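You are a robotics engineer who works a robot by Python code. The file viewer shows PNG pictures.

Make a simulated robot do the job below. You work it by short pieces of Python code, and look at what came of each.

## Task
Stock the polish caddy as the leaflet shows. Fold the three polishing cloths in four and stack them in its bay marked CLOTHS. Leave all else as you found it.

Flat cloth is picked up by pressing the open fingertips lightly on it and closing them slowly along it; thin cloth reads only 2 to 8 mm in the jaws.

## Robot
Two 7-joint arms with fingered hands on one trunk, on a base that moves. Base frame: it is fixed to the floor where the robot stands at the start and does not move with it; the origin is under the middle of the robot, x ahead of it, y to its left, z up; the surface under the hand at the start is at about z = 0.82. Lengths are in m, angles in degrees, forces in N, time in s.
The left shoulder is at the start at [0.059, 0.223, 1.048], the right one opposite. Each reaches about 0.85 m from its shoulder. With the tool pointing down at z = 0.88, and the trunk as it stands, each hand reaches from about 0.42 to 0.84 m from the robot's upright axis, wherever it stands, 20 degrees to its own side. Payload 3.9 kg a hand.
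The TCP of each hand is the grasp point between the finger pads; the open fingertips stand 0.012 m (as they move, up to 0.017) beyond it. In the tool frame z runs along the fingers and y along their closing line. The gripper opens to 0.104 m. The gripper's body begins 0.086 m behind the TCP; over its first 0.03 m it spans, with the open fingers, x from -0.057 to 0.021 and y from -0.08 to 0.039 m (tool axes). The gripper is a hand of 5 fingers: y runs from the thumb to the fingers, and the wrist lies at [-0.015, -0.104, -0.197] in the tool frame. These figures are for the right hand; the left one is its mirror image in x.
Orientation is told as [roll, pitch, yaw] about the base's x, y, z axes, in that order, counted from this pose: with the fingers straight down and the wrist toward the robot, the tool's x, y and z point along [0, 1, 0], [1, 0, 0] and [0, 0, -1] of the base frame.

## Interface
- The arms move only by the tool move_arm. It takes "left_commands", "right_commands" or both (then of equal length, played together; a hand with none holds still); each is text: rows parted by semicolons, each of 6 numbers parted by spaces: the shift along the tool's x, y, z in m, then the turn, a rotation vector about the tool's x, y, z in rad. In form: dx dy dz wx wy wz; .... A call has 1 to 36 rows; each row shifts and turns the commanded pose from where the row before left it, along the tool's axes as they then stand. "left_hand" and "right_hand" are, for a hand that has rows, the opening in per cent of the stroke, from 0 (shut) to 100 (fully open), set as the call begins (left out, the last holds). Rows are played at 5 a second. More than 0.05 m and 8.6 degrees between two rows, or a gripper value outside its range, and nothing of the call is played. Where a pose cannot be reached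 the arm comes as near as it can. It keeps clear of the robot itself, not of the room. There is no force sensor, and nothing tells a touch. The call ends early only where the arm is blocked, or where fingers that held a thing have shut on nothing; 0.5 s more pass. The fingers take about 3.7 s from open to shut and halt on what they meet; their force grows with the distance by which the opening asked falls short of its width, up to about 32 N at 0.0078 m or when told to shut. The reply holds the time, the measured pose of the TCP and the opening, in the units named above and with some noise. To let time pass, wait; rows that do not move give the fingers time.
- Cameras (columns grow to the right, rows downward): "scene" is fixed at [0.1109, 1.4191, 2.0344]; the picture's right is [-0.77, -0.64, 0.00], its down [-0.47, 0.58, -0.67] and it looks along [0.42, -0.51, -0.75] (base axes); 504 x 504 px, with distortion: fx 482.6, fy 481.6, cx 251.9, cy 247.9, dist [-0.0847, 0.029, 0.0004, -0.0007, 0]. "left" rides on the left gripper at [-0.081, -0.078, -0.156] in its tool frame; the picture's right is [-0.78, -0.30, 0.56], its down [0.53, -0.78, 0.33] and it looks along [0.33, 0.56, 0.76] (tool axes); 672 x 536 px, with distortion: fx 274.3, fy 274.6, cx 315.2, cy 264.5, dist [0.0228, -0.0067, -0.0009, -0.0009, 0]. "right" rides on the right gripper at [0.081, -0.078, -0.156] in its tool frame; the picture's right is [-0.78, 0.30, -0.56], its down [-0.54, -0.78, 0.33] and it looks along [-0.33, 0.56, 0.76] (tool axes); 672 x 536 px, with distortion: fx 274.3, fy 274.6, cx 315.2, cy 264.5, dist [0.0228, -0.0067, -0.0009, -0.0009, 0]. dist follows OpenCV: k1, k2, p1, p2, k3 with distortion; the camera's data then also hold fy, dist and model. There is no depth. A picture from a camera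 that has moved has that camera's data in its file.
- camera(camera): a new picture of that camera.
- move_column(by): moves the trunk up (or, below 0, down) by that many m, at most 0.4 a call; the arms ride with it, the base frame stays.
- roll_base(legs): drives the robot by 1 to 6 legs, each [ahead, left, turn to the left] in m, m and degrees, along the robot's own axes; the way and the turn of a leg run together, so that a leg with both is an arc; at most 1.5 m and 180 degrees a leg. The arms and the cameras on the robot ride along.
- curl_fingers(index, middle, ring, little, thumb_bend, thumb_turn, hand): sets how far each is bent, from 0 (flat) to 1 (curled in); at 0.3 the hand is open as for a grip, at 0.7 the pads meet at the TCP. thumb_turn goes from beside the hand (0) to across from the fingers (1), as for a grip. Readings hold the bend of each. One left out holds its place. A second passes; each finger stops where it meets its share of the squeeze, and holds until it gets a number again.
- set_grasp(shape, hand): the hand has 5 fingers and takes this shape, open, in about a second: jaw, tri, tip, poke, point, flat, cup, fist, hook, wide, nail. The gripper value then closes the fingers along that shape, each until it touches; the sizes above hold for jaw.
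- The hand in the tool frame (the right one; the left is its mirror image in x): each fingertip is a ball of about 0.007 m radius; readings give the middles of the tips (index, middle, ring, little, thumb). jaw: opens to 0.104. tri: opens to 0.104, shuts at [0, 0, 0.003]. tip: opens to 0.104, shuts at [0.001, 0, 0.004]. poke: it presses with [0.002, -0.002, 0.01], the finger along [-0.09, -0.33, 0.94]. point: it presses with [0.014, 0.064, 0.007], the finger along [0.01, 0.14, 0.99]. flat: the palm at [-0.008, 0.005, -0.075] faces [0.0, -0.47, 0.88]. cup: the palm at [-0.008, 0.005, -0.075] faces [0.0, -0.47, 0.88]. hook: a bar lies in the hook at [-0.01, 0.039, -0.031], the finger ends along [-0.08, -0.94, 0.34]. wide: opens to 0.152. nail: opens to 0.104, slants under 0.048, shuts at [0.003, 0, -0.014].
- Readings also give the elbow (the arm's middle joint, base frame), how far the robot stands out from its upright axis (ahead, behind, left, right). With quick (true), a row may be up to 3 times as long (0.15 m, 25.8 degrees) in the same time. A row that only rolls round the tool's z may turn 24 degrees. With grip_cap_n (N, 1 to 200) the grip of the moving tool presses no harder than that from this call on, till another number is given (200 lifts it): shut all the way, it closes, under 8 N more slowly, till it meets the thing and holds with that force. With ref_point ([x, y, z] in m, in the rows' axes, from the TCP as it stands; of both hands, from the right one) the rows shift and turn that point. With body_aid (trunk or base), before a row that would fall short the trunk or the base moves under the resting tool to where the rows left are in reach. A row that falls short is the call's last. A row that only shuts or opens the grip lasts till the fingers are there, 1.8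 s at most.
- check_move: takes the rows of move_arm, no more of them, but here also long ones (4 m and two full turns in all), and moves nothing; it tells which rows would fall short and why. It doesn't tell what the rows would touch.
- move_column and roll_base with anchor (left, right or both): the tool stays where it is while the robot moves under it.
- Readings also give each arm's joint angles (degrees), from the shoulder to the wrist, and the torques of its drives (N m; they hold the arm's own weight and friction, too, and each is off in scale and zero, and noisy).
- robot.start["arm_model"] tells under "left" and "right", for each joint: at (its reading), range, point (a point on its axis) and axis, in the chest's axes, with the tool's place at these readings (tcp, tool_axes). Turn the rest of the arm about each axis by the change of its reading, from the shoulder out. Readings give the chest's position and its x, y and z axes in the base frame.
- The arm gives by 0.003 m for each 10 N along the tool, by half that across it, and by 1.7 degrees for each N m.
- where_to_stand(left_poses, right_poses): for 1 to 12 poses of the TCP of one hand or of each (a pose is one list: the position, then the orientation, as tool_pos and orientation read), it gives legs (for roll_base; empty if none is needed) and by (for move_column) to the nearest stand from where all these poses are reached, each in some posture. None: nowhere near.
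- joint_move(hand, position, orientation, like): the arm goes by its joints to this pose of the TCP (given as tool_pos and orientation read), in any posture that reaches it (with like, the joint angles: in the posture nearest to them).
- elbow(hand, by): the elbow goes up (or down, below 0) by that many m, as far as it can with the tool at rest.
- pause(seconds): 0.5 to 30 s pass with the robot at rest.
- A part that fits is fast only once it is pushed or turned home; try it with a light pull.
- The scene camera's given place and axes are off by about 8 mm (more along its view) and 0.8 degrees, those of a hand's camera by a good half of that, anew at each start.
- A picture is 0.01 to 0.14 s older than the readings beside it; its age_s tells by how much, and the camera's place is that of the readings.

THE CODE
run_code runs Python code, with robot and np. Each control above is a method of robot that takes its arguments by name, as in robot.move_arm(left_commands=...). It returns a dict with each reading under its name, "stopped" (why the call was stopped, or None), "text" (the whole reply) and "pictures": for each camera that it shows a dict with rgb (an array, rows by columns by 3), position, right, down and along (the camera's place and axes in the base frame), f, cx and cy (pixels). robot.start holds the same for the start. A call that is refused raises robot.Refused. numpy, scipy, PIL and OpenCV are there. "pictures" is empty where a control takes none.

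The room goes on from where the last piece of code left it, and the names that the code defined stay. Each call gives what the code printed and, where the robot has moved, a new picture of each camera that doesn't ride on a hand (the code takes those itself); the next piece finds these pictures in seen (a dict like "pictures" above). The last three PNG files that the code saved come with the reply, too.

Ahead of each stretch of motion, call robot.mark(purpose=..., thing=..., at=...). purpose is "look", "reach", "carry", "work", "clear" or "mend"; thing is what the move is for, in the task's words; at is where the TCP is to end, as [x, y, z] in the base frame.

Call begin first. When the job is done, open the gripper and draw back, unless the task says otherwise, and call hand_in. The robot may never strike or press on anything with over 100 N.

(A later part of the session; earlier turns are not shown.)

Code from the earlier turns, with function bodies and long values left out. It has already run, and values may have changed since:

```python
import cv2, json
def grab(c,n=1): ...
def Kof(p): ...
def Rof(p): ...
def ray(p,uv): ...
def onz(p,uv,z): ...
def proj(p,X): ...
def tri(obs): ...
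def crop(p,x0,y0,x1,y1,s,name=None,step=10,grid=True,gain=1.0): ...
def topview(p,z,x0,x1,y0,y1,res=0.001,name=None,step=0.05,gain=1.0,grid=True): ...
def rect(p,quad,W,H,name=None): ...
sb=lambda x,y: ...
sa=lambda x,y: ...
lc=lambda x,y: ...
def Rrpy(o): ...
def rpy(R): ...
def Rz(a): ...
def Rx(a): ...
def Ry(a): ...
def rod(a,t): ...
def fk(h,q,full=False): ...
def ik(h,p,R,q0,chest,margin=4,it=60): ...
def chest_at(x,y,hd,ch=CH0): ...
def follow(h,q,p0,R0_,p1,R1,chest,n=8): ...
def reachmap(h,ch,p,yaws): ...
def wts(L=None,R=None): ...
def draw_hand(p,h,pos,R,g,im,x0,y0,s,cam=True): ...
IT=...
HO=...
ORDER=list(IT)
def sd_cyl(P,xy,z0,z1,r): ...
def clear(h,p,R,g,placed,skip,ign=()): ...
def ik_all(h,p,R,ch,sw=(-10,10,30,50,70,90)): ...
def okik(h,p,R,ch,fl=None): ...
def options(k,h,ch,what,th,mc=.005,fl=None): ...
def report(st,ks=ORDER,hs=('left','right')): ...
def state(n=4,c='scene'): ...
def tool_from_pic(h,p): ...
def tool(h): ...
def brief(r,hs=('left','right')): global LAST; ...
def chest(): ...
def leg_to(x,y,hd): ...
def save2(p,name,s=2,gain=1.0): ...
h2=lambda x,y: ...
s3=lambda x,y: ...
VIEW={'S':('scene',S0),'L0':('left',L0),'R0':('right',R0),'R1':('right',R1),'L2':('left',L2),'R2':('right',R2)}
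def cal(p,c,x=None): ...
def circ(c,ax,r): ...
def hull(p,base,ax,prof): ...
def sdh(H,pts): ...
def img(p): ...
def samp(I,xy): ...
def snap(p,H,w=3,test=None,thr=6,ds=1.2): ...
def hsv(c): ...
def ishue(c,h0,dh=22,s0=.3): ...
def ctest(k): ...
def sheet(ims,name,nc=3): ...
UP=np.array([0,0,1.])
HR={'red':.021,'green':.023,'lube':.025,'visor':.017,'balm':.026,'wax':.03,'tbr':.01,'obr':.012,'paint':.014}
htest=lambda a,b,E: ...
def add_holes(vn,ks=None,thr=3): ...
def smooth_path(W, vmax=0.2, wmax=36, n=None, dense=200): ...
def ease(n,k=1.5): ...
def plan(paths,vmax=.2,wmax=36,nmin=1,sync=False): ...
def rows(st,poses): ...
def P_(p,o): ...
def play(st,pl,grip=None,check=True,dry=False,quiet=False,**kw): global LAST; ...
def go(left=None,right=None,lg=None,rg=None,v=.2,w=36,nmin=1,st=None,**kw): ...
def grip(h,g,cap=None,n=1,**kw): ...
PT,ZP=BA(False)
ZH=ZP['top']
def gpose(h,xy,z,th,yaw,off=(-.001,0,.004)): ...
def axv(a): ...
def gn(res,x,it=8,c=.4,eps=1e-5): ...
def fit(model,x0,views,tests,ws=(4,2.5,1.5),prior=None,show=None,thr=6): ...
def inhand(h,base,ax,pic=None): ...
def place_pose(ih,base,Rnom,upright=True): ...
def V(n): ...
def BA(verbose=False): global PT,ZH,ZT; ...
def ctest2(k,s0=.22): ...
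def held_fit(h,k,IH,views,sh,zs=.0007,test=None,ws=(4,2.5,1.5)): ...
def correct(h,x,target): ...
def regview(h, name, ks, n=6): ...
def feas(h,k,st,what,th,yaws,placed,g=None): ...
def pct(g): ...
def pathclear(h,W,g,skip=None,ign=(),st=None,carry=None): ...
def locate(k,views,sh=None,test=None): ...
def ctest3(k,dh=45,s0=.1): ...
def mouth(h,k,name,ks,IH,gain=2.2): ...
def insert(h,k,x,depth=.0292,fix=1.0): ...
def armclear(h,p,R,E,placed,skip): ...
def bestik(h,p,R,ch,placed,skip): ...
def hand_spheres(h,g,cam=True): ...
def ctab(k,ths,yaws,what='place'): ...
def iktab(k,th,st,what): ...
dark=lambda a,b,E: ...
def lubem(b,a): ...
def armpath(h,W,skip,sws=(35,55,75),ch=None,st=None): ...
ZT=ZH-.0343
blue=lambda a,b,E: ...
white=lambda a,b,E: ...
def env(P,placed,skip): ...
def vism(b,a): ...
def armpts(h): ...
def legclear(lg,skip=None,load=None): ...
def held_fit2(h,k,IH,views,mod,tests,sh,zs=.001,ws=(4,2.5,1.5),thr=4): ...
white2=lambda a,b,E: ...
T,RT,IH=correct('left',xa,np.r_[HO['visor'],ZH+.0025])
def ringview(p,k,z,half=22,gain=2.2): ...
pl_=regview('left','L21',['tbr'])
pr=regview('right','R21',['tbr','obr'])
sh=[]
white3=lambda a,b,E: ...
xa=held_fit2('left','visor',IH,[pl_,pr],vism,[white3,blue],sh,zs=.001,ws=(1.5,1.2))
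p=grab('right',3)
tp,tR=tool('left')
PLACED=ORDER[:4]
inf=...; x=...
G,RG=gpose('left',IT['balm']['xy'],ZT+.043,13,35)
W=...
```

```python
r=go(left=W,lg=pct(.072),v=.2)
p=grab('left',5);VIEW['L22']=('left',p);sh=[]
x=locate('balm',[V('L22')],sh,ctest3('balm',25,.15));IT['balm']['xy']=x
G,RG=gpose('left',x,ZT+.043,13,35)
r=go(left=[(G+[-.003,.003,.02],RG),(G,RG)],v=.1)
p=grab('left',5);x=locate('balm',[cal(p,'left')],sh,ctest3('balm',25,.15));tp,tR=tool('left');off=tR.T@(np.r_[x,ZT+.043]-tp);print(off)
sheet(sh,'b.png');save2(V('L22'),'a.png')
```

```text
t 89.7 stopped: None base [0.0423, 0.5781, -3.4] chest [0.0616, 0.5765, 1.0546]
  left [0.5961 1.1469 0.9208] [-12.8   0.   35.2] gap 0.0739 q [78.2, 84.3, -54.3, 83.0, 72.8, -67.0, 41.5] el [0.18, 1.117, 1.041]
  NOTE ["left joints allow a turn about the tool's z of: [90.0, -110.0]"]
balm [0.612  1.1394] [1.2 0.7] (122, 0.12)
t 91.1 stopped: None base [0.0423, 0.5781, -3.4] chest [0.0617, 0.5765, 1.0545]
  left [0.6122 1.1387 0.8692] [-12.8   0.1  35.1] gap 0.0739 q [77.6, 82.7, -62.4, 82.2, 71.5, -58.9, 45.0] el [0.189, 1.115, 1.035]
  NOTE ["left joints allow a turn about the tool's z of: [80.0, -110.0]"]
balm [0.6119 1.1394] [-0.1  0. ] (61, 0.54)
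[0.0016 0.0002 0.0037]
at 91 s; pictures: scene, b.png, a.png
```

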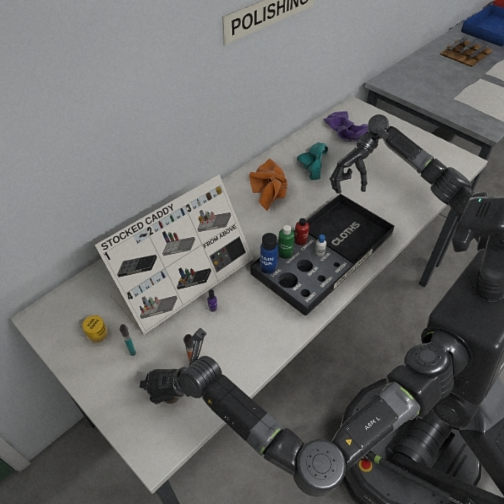

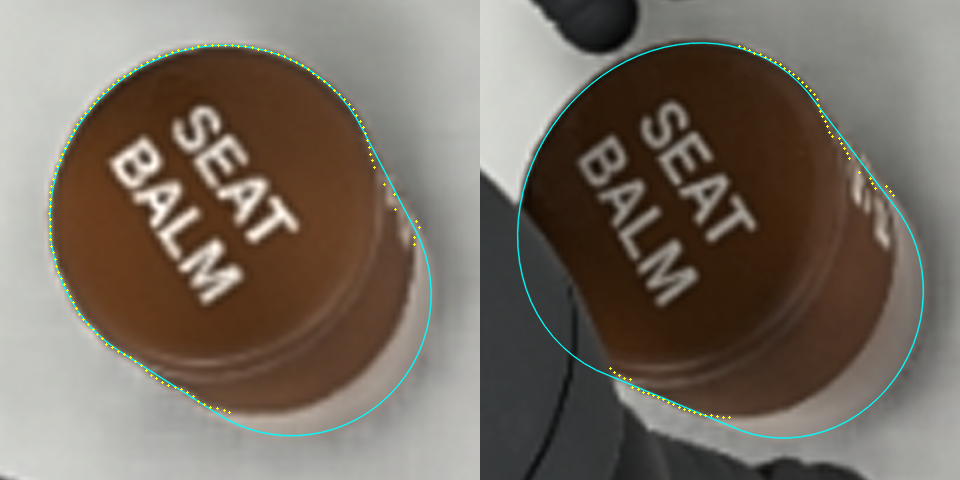

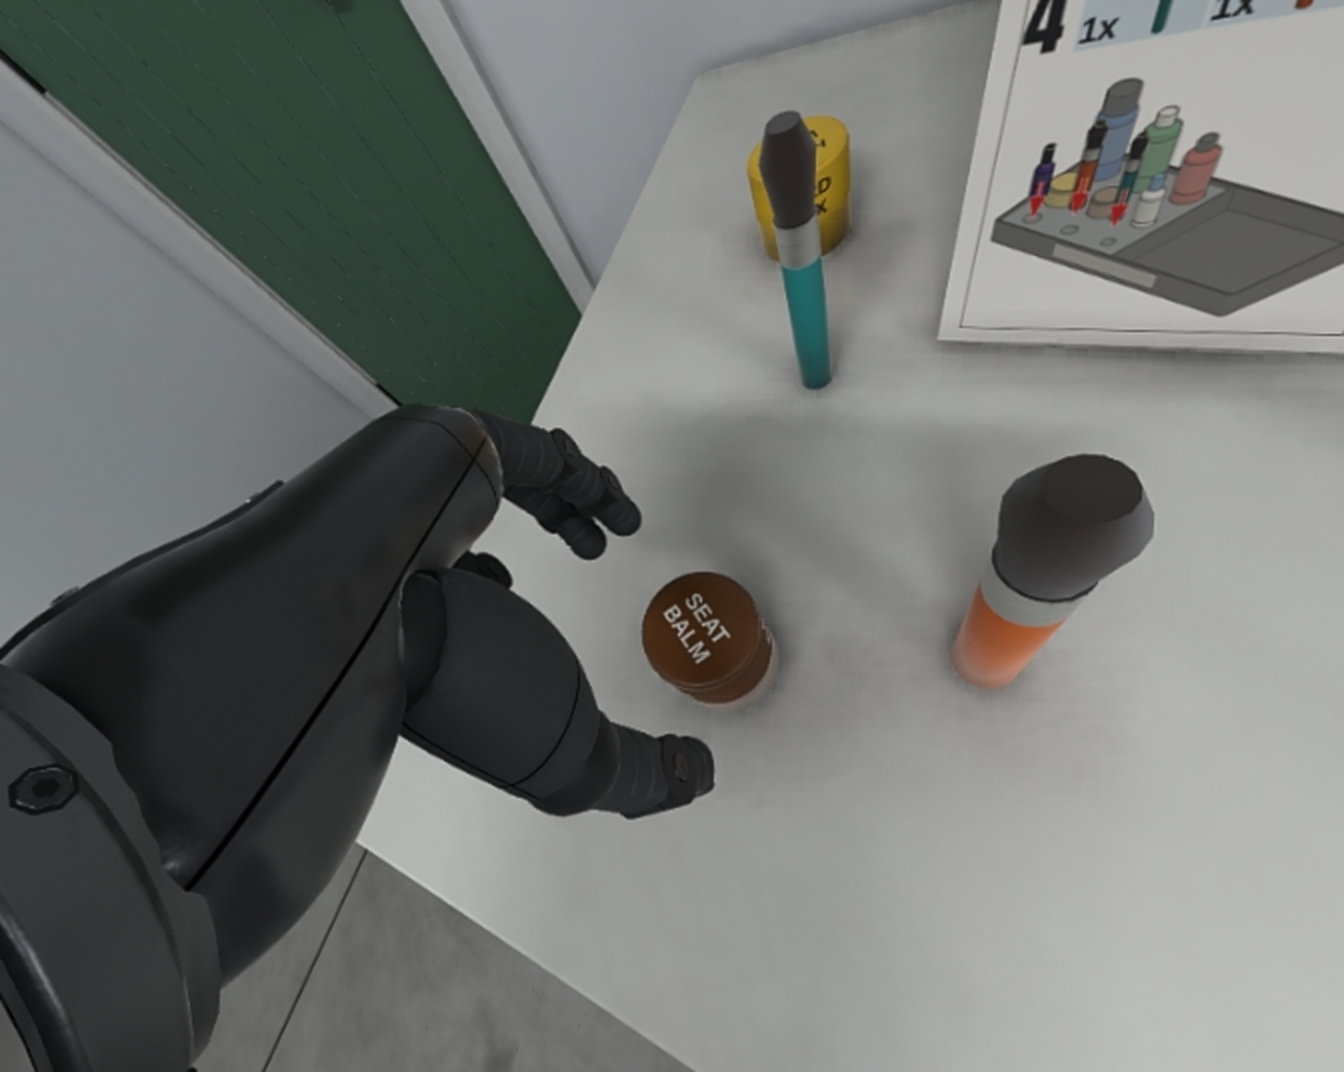

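```python
r=grip('left',0,cap=9)
IH=inhand('left',np.r_[x,ZT],UP)
T,RT=place_pose(IH,np.r_[HO['balm'],ZH+.007],Rrpy([-13,0,38]),False)
tp,tR=tool('left')
W=[(tp+[-.008,.002,.03],tR),([.53,1.10,.95],[-13,0,35]),([.51,.88,.965],[-13,0,36]),([.535,.66,.955],RT),(T+[-.012,.01,.02],RT),(T,RT)]
pathclear('left',W,.049,'balm',carry=IH);armpath('left',W,'balm');print(clear('left',T-[0,0,.037],RT,.06,PLACED,'balm',('caddy',)));go(left=W+[(T-[0,0,.037],RT)],dry=True);
```

```text
t 93.3 stopped: None base [0.0423, 0.5781, -3.4] chest [0.0617, 0.5765, 1.0545]
  left [0.6123 1.1388 0.8693] [-12.8   0.   35.1] gap 0.0391 q [77.5, 82.7, -62.3, 82.2, 71.4, -58.9, 45.0] el [0.189, 1.115, 1.035]
  NOTE ["left joints allow a turn about the tool's z of: [80.0, -110.0]"]
  tips [[-0.0091, 0.0235, 0.0038], [0.0077, 0.025, 0.0042], [0.0251, -0.0076, -0.06], [0.0361, -0.0083, -0.0666], [-0.0017, -0.0337, 0.0027]] bend [0.57, 0.56, 0.98, 0.99, 0.52, 1.0]
hand 16 mm to green at 58/59; load 19 mm to caddy at 55
arm {35: (6, -28), 55: (45, -21), 75: (114, -64)}
(np.float64(0.015501159415051409), 'green')
in reach, rows 20
at 93 s; pictures: scene
```

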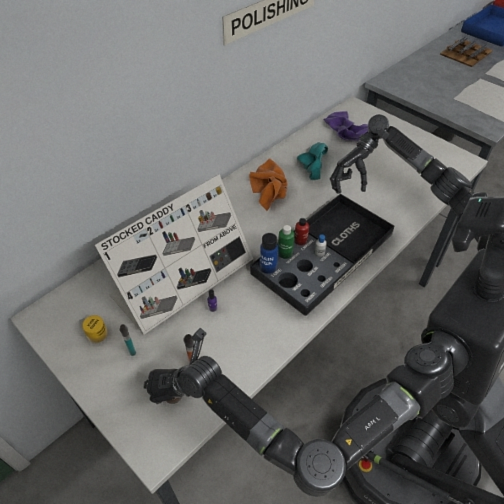

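```python
p=cal(grab('left',5),'left');sh=[]
x5,inf=fit(lambda y:[(np.r_[y[:2],ZT],axv(y[2:4]),IT['balm']['prof'])],[*x,0,0],[p],[ctest3('balm',25,.12)],prior=lambda y:y[2:4]/.05,show=sh,ws=(7,4,2.5,1.5));print(x5,inf,x)
sh.append(crop(p,250,240,410,400,3,grid=False,gain=2.2));sheet(sh,'b.png')
```

```text
[ 0.6112  1.1422  0.0134 -0.0304] (48, 0.27) [0.6119 1.1394]
at 93 s; pictures: b.png
```

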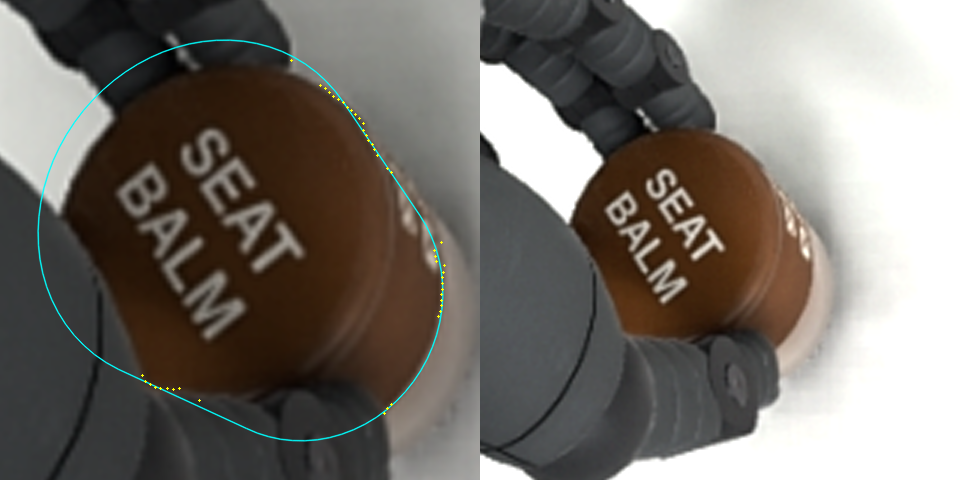

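```python
IH=inhand('left',np.r_[x,ZT],UP);IH=(IH[0]+[0,-.0045,0],IH[1])
T,RT=place_pose(IH,np.r_[HO['balm'],ZH+.007],Rrpy([-13,0,40]),False)
W[-3:]=[([.535,.66,.955],RT),(T+[-.012,.01,.02],RT),(T,RT)]
pathclear('left',W,.045,'balm',carry=IH)
robot.mark(purpose='carry',thing='seat balm tin',at=(T-[0,0,.037]).tolist())
r=go(left=W,v=.18)
pl_=regview('left','L23',['tbr','obr','paint']);pr=regview('right','R23',['tbr','obr','paint']);sh=[]
brown=lambda a,b,E: ishue(a,22,25,.18)&(a.max(1)>25)&((hsv(b)[:,1]<hsv(a)[:,1]-.12)|(b.max(1)<22))
tin=lambda k:(lambda b,a:[(b,a,IT[k]['prof'])])
xa=held_fit2('left','balm',IH,[pl_],tin('balm'),[brown],sh,thr=2.5);sh.append(crop(pr,130,120,290,280,3,grid=False,gain=2));sheet(sh,'b.png');save2(pl_,'a.png',gain=1.4)
```

```text
hand 17 mm to green at 58/59; load 19 mm to caddy at 55
t 98.6 stopped: None base [0.0423, 0.5781, -3.4] chest [0.0625, 0.5742, 1.0544]
  left [0.5817 0.5883 0.9123] [-13.4  -0.1  39.8] gap 0.0386 q [115.7, 19.1, -98.4, 104.2, 66.8, -96.7, 130.8] el [0.421, 0.867, 1.132]
  NOTE ["left joints allow a turn about the tool's z of: [270.0, -60.0]"]
reg [59, 54, 20] 0.26 [-0.4  1.9  0.3] [ 0.06 -0.01 -0.05]
reg [22, 24, 21] 0.1 [-0.1  0.2  0. ] [ 0.03 -0.    0.01]
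foot-hole mm [-2.3 -0.1  7.6] tilt deg [-1.1  1.9] moved [-1.6 -0.7 -1. ] (88, 0.2) [ 0.7  0.9  1.  12.6 18. ]
at 99 s; pictures: scene, b.png, a.png
```

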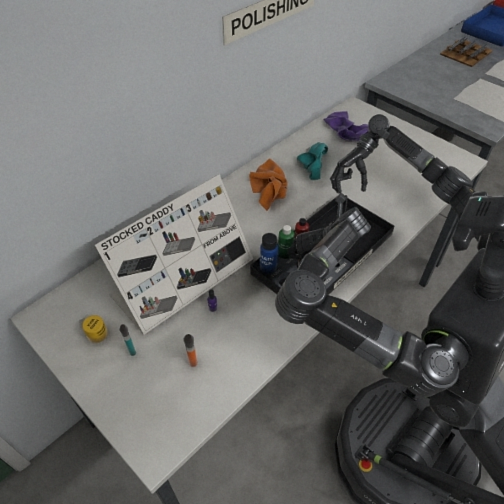

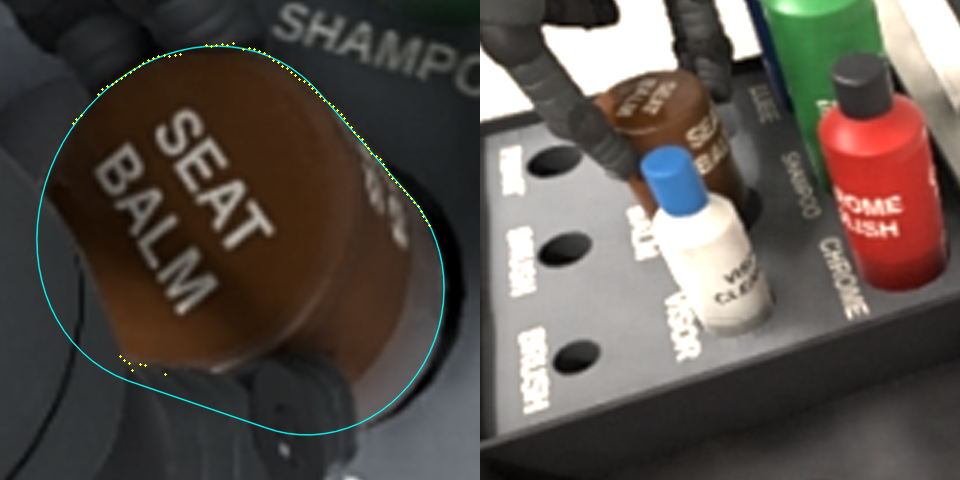

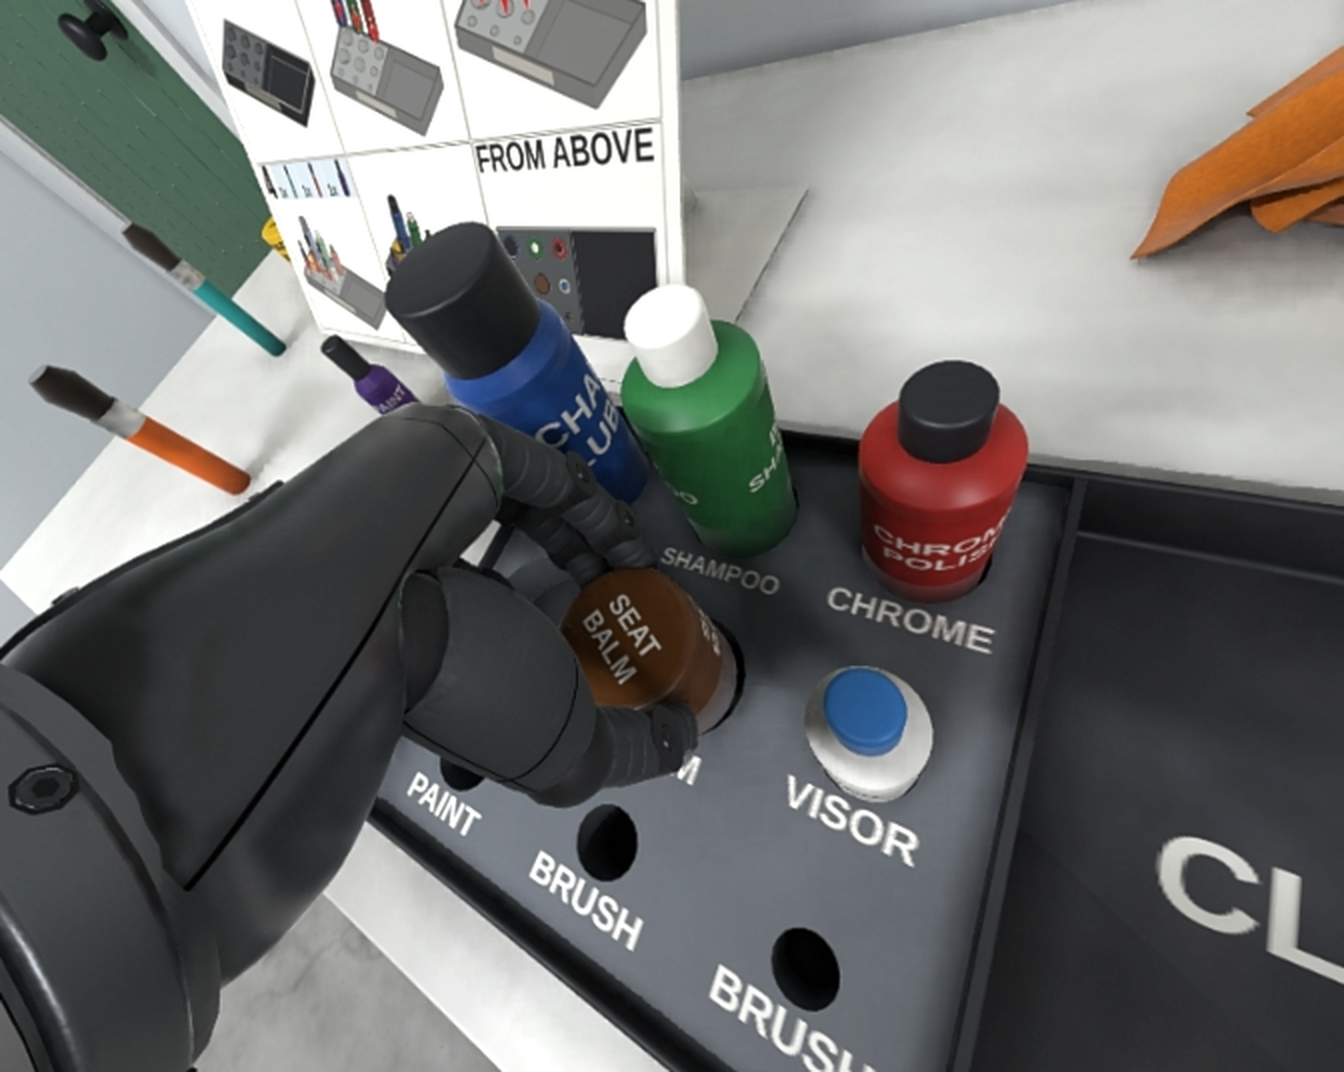

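```python
foot=lambda a,b,E:(b.max(1)<20)&(a.max(1)>b.max(1)+10)
def tin2(k,rf): return lambda b,a:[(b,a,[(.02,IT[k]['prof'][1][1]),IT[k]['prof'][1]]),(b,a,[(0,rf),(.02,rf)])]
sh=[];pl_=regview('left','L23',['tbr','obr'])
xa=held_fit2('left','balm',IH,[pl_,pr],tin2('balm',.024),[brown,foot],sh,thr=2.5,ws=(3,2,1.5));sheet(sh+ringview(pl_,'balm',xa[2],45),'b.png',2)
```

```text
reg [59, 54] 0.31 [-0.4  1.9  0.4] [ 0.07  0.01 -0.02]
foot-hole mm [-3.5 -1.8 10.9] tilt deg [-0.3  4.9] moved [-2.8 -2.4  2.2] (190, 0.19) [0.1 0.1 0.2 4.1 4.7]
at 99 s; pictures: b.png
```

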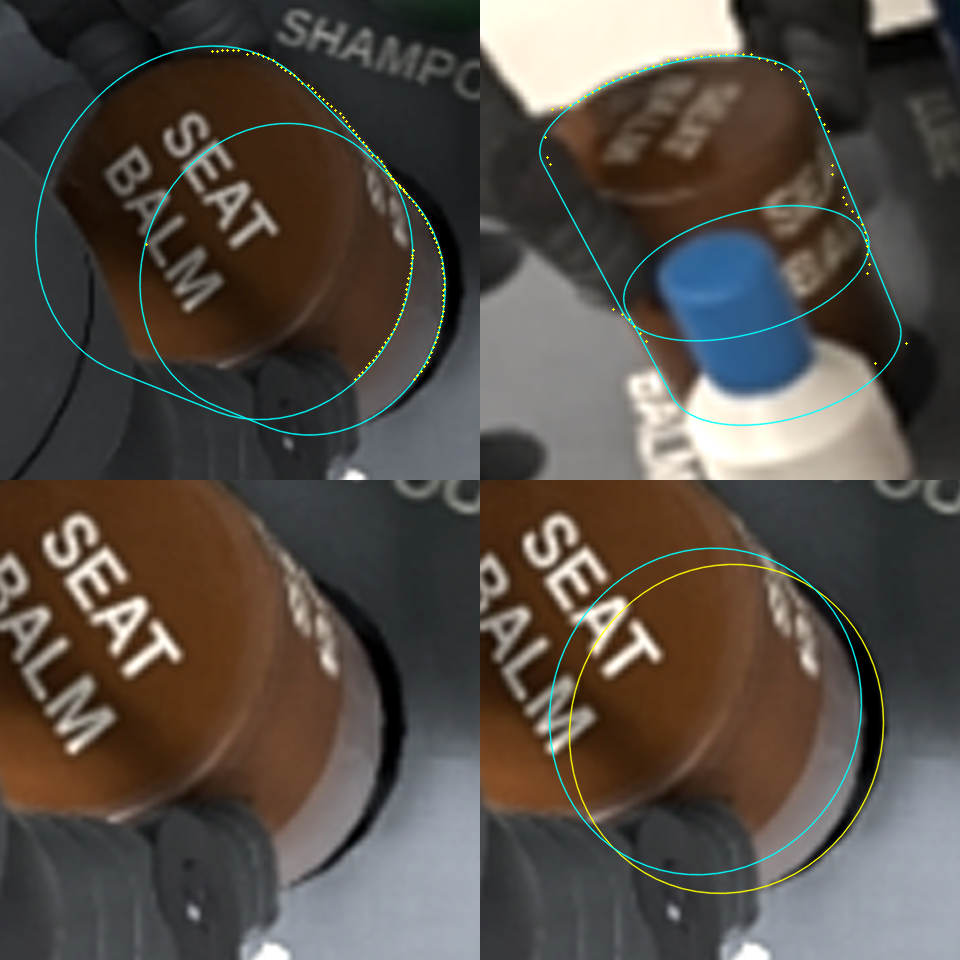

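```python
sh=[]
def tin3(b,a,z0,r,h,rf): return [(b,a,[(z0,r),(h-.0025,r),(h,r-.0012)]),(b,a,[(0,rf),(z0,rf)])]
ftw=lambda a,b,E:(hsv(a)[:,1]<.3)&(hsv(a)[:,1]>hsv(b)[:,1]+.02)&(hsv(a)[:,0]<40)&(hsv(b)[:,1]<.1)
y,inf=fit(lambda x:tin3(np.r_[x[:2],ZT],UP,*x[2:]),[*IT['balm']['xy'],.018,.0247,.052,.024],[V('L22'),V('L13'),V('L8')],[brown,ftw],show=sh,thr=1.5,prior=lambda x:[(x[5]-.024)/.0003]);print(y,inf)
BP=y[2:]
xa=held_fit2('left','balm',IH,[pl_,pr],lambda b,a:tin3(b,a,*BP),[brown,foot],sh,thr=2.5,ws=(3,2,1.5));sheet(sh,'b.png')
```

```text
[0.6112 1.1383 0.0261 0.0246 0.0557 0.0246] (570, 0.31)
foot-hole mm [-2.9  0.3  6.6] tilt deg [-1.1 -0.4] moved [-2.3 -0.3 -2. ] (206, 0.27) [0.1 0.1 0.2 3.9 3.4]
at 99 s; pictures: b.png
```

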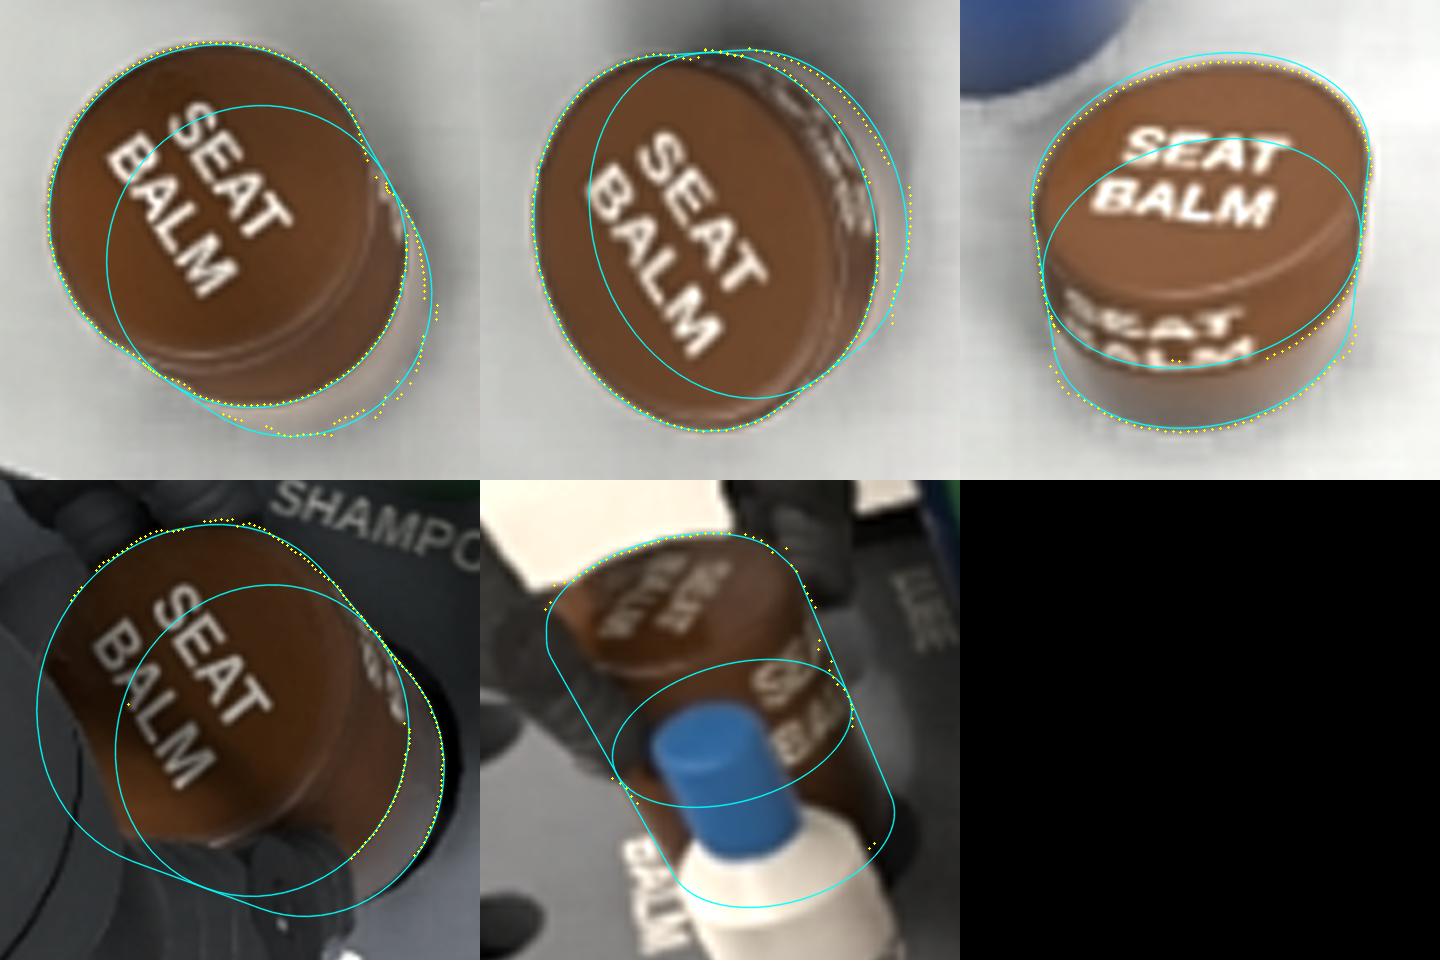

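```python
BP=np.array([.024,.0246,.0532,.0241])
xa=held_fit2('left','balm',IH,[pl_,pr],lambda b,a:tin3(b,a,*BP),[brown,foot],None,thr=2.5,ws=(3,2,1.5),zs=.0004)
T,RT,IH=correct('left',xa,np.r_[HO['balm'],ZH+.0022])
r=go(left=[(T,RT)],v=.03,nmin=2)
sh=[];pl_=regview('left','L24',['tbr','obr']);pr=regview('right','R24',['tbr','obr','paint'])
xa=held_fit2('left','balm',IH,[pl_,pr],lambda b,a:tin3(b,a,*BP),[brown,foot],sh,thr=2.5,ws=(1.5,1.2),zs=.0004);sheet(sh+ringview(pl_,'balm',xa[2],45),'b.png',2)
```

```text
foot-hole mm [-3.2 -1.1  9.4] tilt deg [-0.7  1.7] moved [-2.6 -1.7  0.8] (204, 0.18) [0.1 0.1 0.1 4.  3.5]
t 99.5 stopped: None base [0.0423, 0.5781, -3.4] chest [0.0626, 0.574, 1.0544]
  left [0.5857 0.588  0.9053] [-11.4  -0.6  39.8] gap 0.0386 q [115.2, 17.8, -99.2, 102.1, 66.9, -97.2, 129.2] el [0.423, 0.859, 1.13]
  NOTE ["left joints allow a turn about the tool's z of: [270.0, -60.0]"]
reg [62, 55] 0.31 [-0.5  2.   0.4] [ 0.07  0.01 -0.03]
reg [22, 24, 21] 0.1 [-0.1  0.1  0. ] [ 0.03 -0.    0.01]
foot-hole mm [-0.2 -0.   3.1] tilt deg [ 0.1 -0.3] moved [-0.2 -0.2  0.7] (209, 0.17) [0.1 0.1 0.2 3.3 3.1]
at 99 s; pictures: scene, b.png
```

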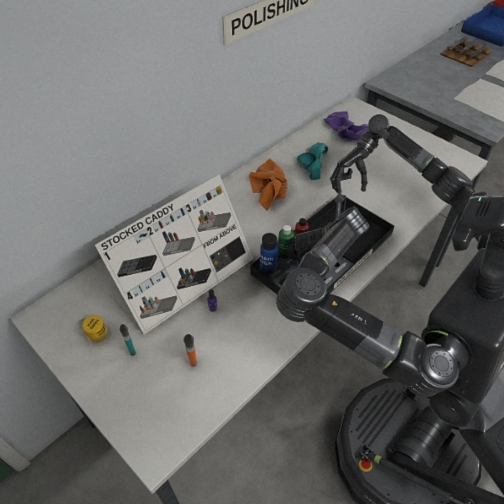

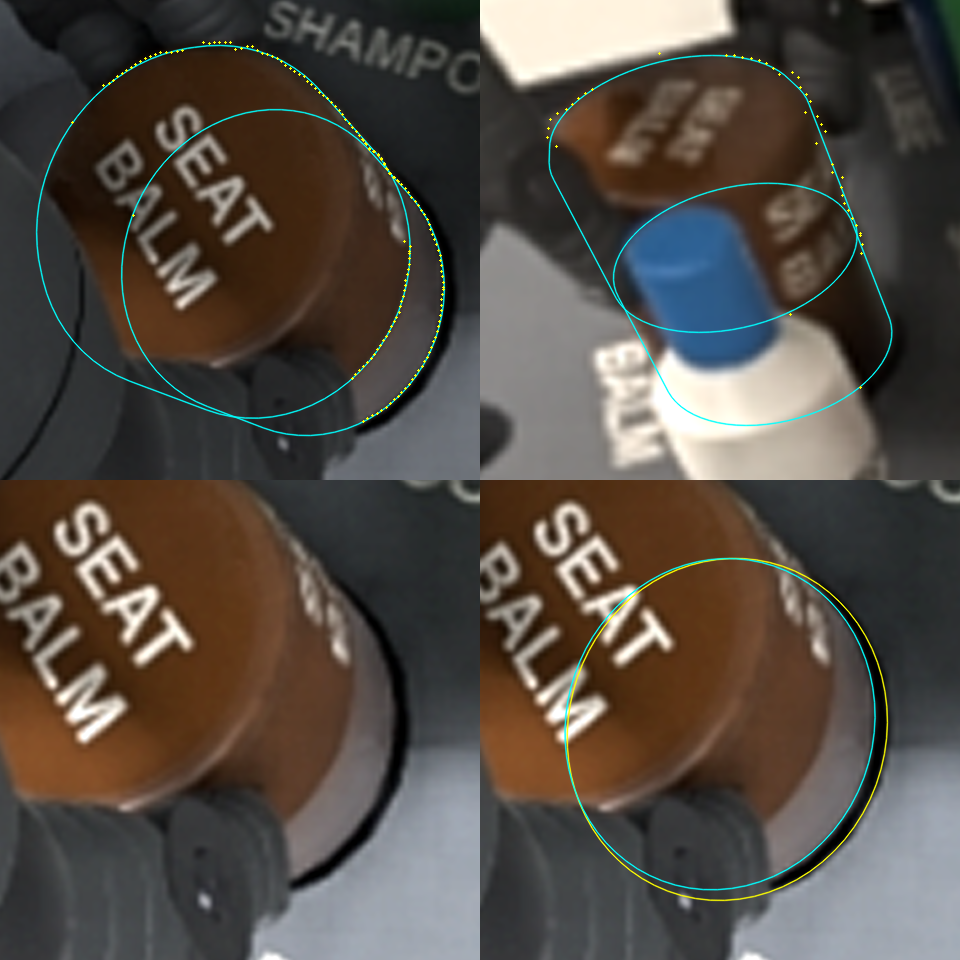

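```python
insert('left','balm',xa,depth=.0285)
p=grab('right',3);crop(p,100,90,320,280,4,'c.png',grid=False,gain=1.8);
```

```text
t 101.0 stopped: None base [0.0423, 0.5781, -3.4] chest [0.0621, 0.5741, 1.055]
  left [0.5857 0.5877 0.8751] [-11.5  -0.6  39.8] gap 0.0388 q [112.8, 17.4, -101.9, 102.6, 64.3, -95.0, 131.7] el [0.427, 0.857, 1.117]
  NOTE ["left joints allow a turn about the tool's z of: [90.0, -60.0]"]
dtq [-1.07  0.79 -0.45 -0.14  0.19  0.2  -0.09] short mm [-0.2 -0.3  1.4]
at 101 s; pictures: scene, b.png, c.png
```

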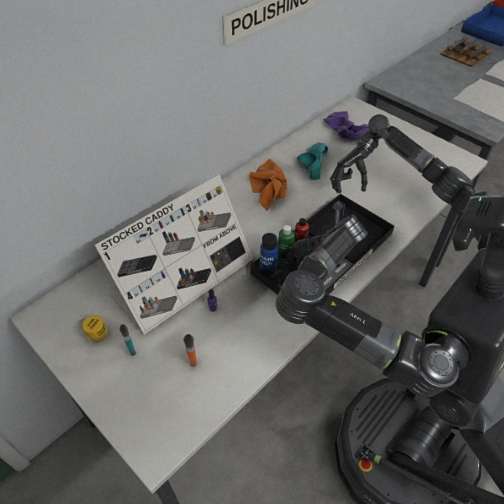

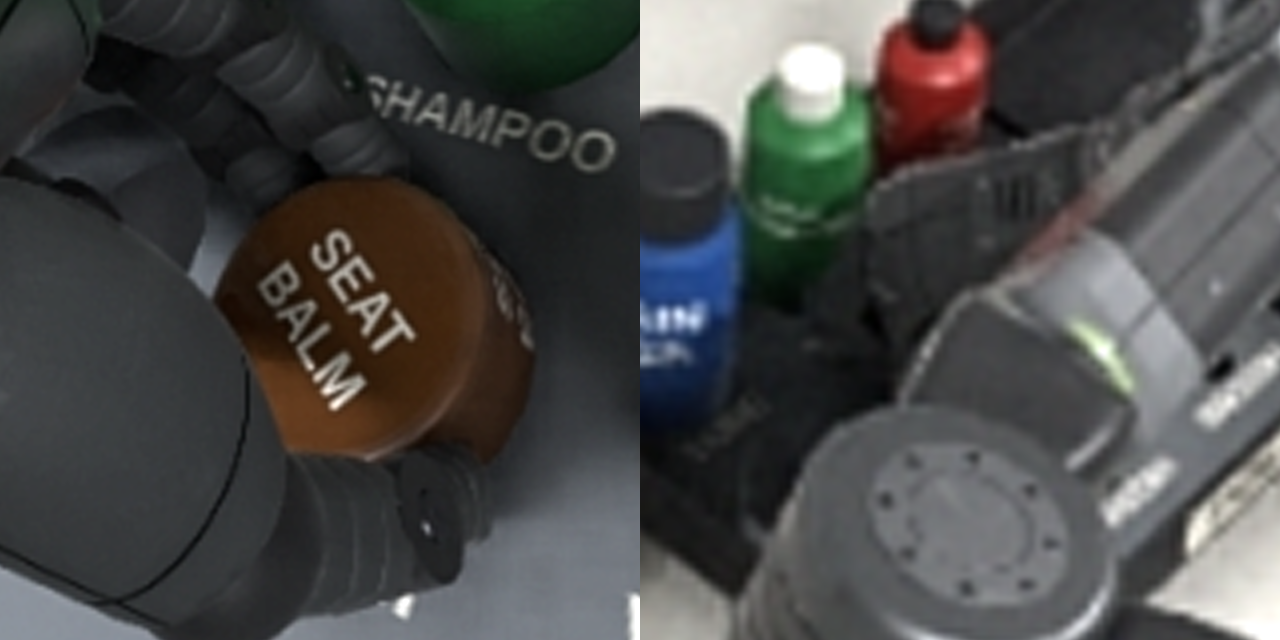

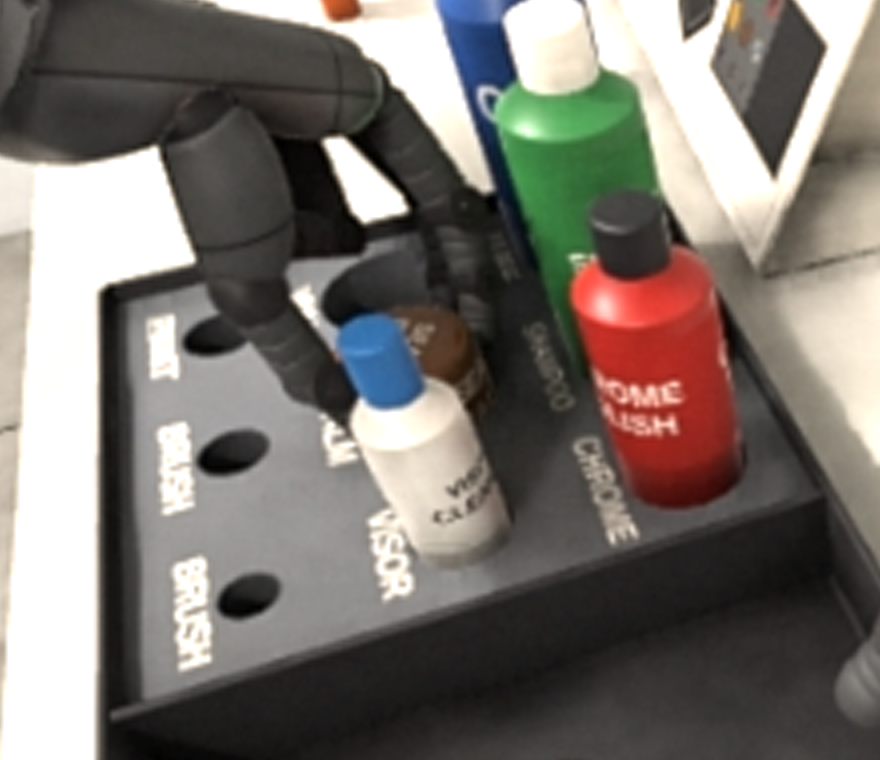

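```python
PLACED=ORDER[:5]
sh=[]
yel=lambda a,b,E: ishue(a,47,18,.35)&(hsv(b)[:,1]<.2)&(b.mean(1)>70)
y,inf=fit(lambda x:[(np.r_[x[:2],ZT],UP,[(0,x[2]),(x[3]-.0025,x[2]+.0005),(x[3],x[2]-.0007)])],[*PT['waxtop'][:2],.0286,.056],[V('L13'),V('L8'),V('L22')],[yel],show=sh);print(y,inf,HR['wax']);sheet(sh,'b.png')
IT['wax'].update(xy=y[:2],h=y[3],cap=(y[3],.029),r=.029,gz=.046,prof=[(0,.0286),(y[3],.029)])
ctab('wax',(0,13,25),range(-70,61,10),'pick');ctab('wax',(13,20),range(20,71,10),'place')
for st in [(.15,.72,-8),(.17,.75,-15),(.2,.75,-15),(.2,.8,-20),(.2,.85,-20)]:
    print(st,iktab('wax',13,st,'pick'));legclear(leg_to(*st))
print(iktab('wax',13,(.04,.58,-3),'place'),iktab('wax',13,(.04,.62,-3),'place'))
```

```text
[0.9067 1.1445 0.0287 0.0569] (369, 0.26) 0.02963803254851054
wax pick      -70  -60  -50  -40  -30  -20  -10    0   10   20   30   40   50   60
      th   0   52   59   53   50   49   52   47   40   35   22    4  -13  -31  -22
      th  13   62   70   77   74   69   67   65   53   42   31   24   19    6   -8
      th  25   71   80   89   85   78   71   66   63   53   38   23    9    0   -2
wax place       20   30   40   50   60   70
      th  13   -4    5   14   17   11    6
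      th  20    0    8   14   17   11    7
(0.15, 0.72, -8) (10, 80)
leg [0.0931, 0.1519, -4.6] clear (np.float64(-0.034665718427153075), 'lube', np.float64(0.5))
(0.17, 0.75, -15) (-10, 80)
leg [0.0987, 0.1904, -11.6] clear (np.float64(-0.035453451090173886), 'lube', np.float64(0.54))
(0.2, 0.75, -15) (-30, 80)
leg [0.1284, 0.1952, -11.6] clear (np.float64(-0.037558608193149524), 'lube', np.float64(0.67))
(0.2, 0.8, -20) (-40, 80)
leg [0.1098, 0.2501, -16.6] clear (np.float64(-0.03358064711961283), 'lube', np.float64(0.46))
(0.2, 0.85, -20) (-50, 80)
leg [0.0996, 0.2993, -16.6] clear (np.float64(-0.034665718427153075), 'lube', np.float64(0.42))
(-110, 40) (-110, 40)
at 101 s; pictures: b.png
```

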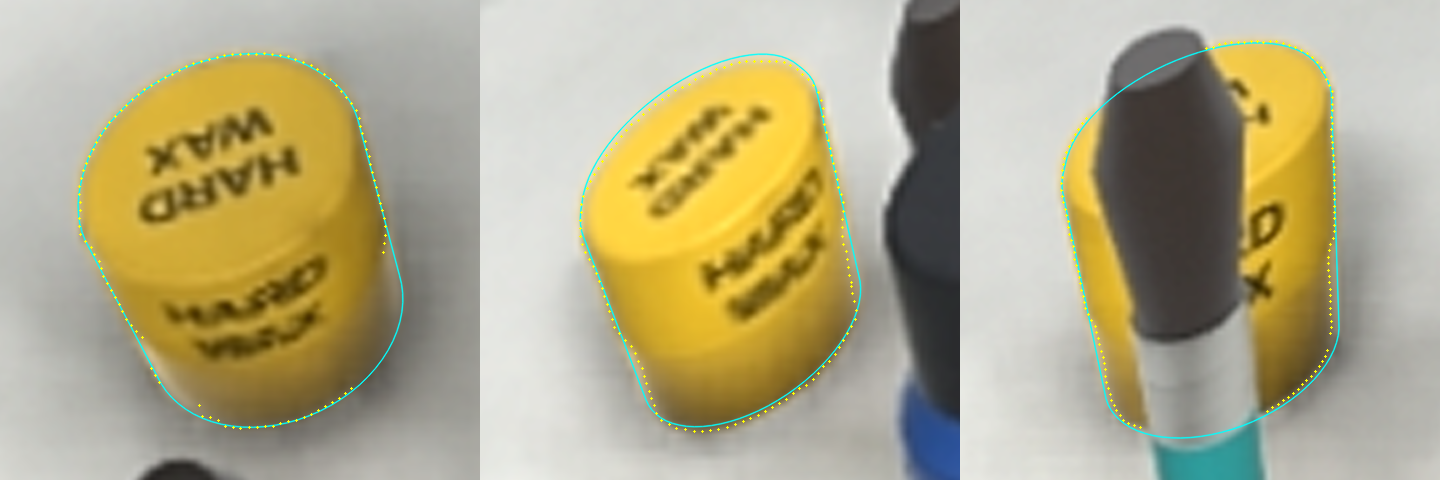

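```python
tp,tR=tool('left')
robot.mark(purpose='clear',thing='seat balm tin',at=(tp+[-.01,.005,.04]).tolist())
r=grip('left',pct(.064))
G,RG=gpose('left',IT['wax']['xy'],ZT+.046,14,0)
robot.mark(purpose='reach',thing='hard wax tin',at=G.tolist())
W=[(tp+[-.006,.003,.028],tR),([.535,.65,.97],[-13,0,35]),([.51,.87,1.03],[-14,0,22]),([.50,1.10,1.04],[-14,0,12])]
pathclear('left',W[:1],.064,'balm',ign=('caddy',));pathclear('left',W[1:],.08,st=P_(*W[0]))
r=go(left=W,lg=pct(.08))
lg=leg_to(.18,.75,-15);c=legclear(lg)
if c>.025:
    r=robot.roll_base(legs=[lg]);brief(r)
    p=grab('left',5);VIEW['L25']=('left',p);save2(p,'a.png')
```

```text
t 102.6 stopped: None base [0.0423, 0.5781, -3.4] chest [0.0623, 0.5741, 1.055]
  left [0.5861 0.5881 0.874 ] [-11.5  -0.6  39.8] gap 0.0657 q [112.7, 17.4, -102.0, 102.5, 64.2, -95.0, 131.6] el [0.427, 0.857, 1.116]
  NOTE ["left joints allow a turn about the tool's z of: [90.0, -60.0]"]
  tips [[-0.0092, 0.0381, 0.0051], [0.0092, 0.0387, 0.0041], [0.0248, -0.0066, -0.0568], [0.0368, -0.008, -0.0636], [0.0002, -0.04, 0.0028]] bend [0.45, 0.45, 0.96, 0.98, 0.44, 0.99]
hand 13 mm to lube at 0/5
hand 14 mm to lube at 0/49
t 107.1 stopped: None base [0.0423, 0.5781, -3.4] chest [0.0614, 0.5765, 1.0542]
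  left [0.4986 1.0991 1.039 ] [-14.    0.3  12.3] gap 0.0816 q [124.5, 92.4, -79.3, 91.1, 91.9, -86.5, 19.4] el [0.135, 1.123, 1.054]
  NOTE ["left joints allow a turn about the tool's z of: [90.0, -60.0]"]
leg [0.1086, 0.192, -11.6] clear (np.float64(0.0684369481612305), 'caddy', np.float64(0.38))
t 109.5 stopped: None base [0.1778, 0.7475, -14.7] chest [0.1978, 0.7434, 1.0542]
  left [0.7312 1.1674 1.0395] [-14.    0.3   0.7] gap 0.0816 q [124.5, 92.3, -79.2, 90.9, 91.9, -86.5, 19.4] el [0.38, 1.264, 1.054]
  right [0.6779 0.3531 0.9511] [38.   0.2 33.6] gap 0.0687 q [91.2, 38.9, -54.7, 47.6, 115.2, -96.7, -21.5] el [0.382, 0.263, 1.02]
at 110 s; pictures: scene, a.png
```

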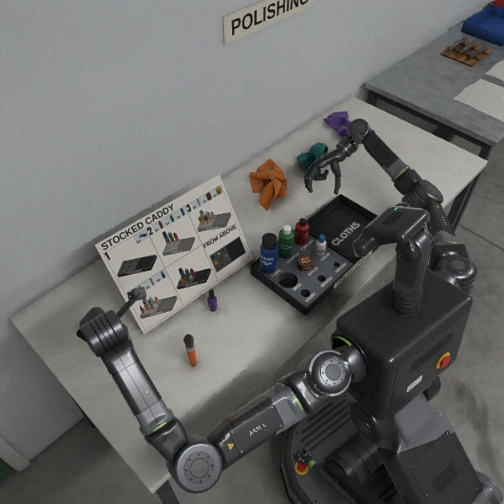

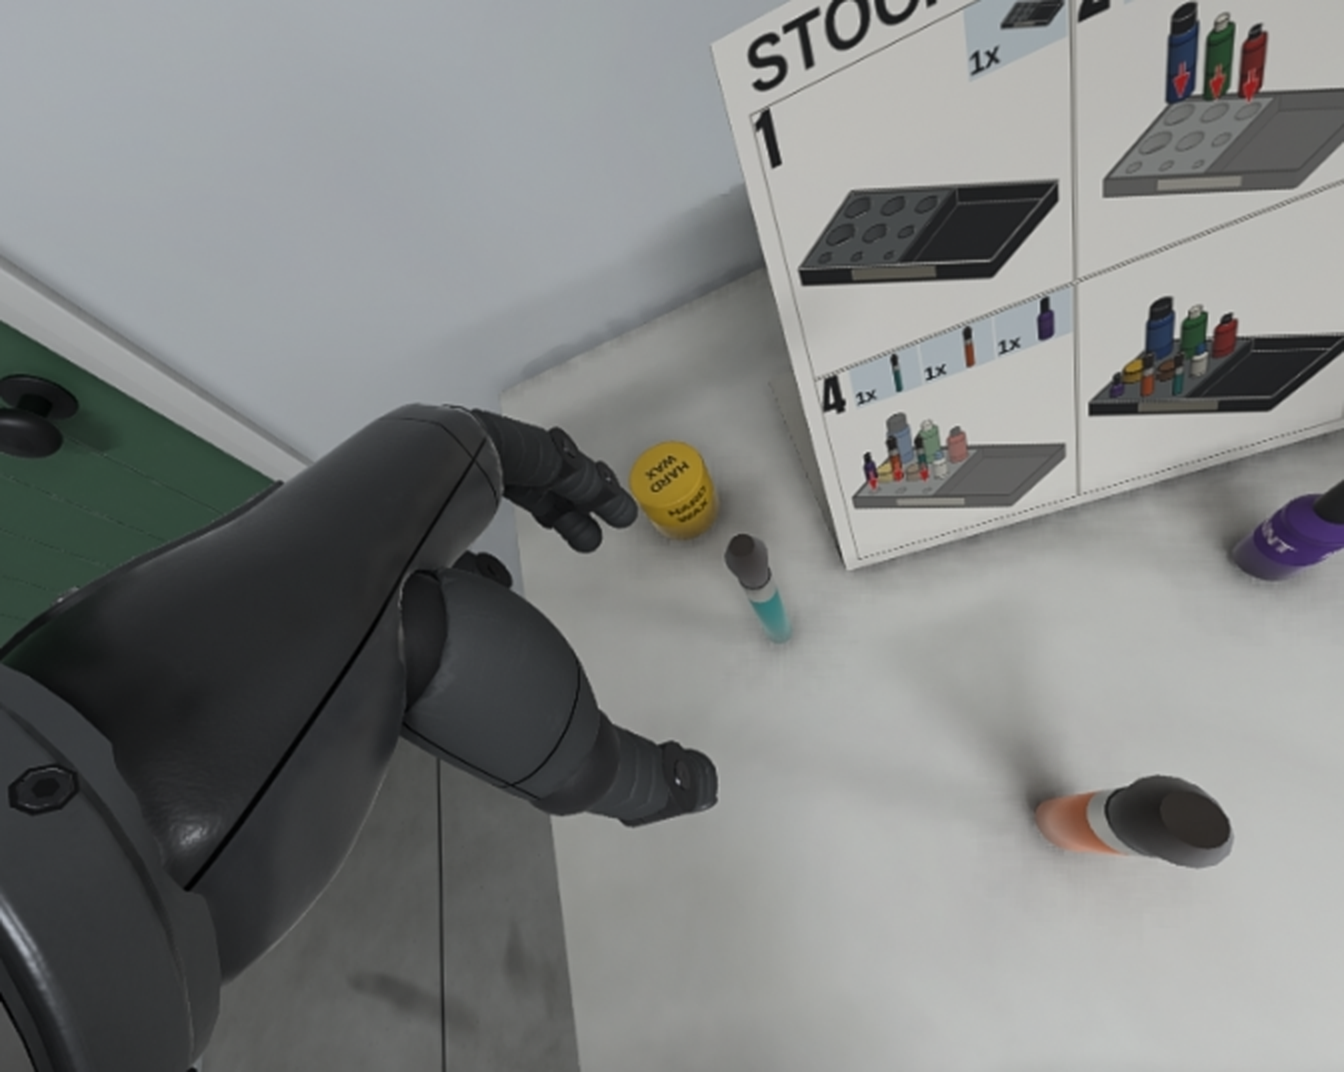

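```python
sh=[];x=locate('wax',[V('L25')],sh,yel);IT['wax']['xy']=x
G,RG=gpose('left',x,ZT+.046,14,2,off=(-.001,-.002,.004))
W=[([.83,1.185,1.01],RG),(G+[-.006,.016,.07],RG),(G+[0,.004,.025],RG),(G,RG)]
pathclear('left',W,.082,'wax',ign=('table',));pathclear('left',W[:3],.082,None);armpath('left',W,'wax')
r=go(left=W,v=.15)
p=cal(grab('left',5),'left');pw=p
yel2=lambda a,b,E: ishue(a,47,18,.45)&(hsv(b)[:,1]<hsv(a)[:,1]-.2)
ftw2=lambda a,b,E:(hsv(a)[:,1]<.5)&(hsv(a)[:,1]>hsv(b)[:,1]+.03)&(hsv(b)[:,1]<.12)
y,inf=fit(lambda x:tin3(np.r_[x[:2],ZT],UP,*x[2:]),[*x,.024,.029,.056,.0286],[p,V('L25')],[yel2,ftw2],show=sh,thr=1.5,prior=lambda x:[(x[5]-.0286)/.0002]);print(y,inf)
tp,tR=tool('left');print(tR.T@(np.r_[y[:2],ZT+.046]-tp));sheet(sh,'b.png')
```

```text
wax [0.9055 1.1445] [-1.2 -0. ] (100, 0.24)
hand 53 mm to tbr at 25/26
hand 15 mm to wax at 23/24
arm {35: (48, 16), 55: (56, -25), 75: (63, -107)}
t 112.5 stopped: None base [0.1778, 0.7475, -14.7] chest [0.1996, 0.7431, 1.0522]
  left [0.9082 1.1449 0.8718] [-14.2  -0.1   2. ] gap 0.0816 q [100.7, 70.2, -87.9, 59.8, 97.8, -53.9, 8.5] el [0.495, 1.206, 1.048]
  NOTE ["left joints allow a turn about the tool's z of: [40.0, -90.0]"]
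[0.9064 1.1444 0.0233 0.0289 0.0571 0.0288] (368, 0.19)
[ 0.0004 -0.0019  0.0036]
at 112 s; pictures: scene, b.png
```

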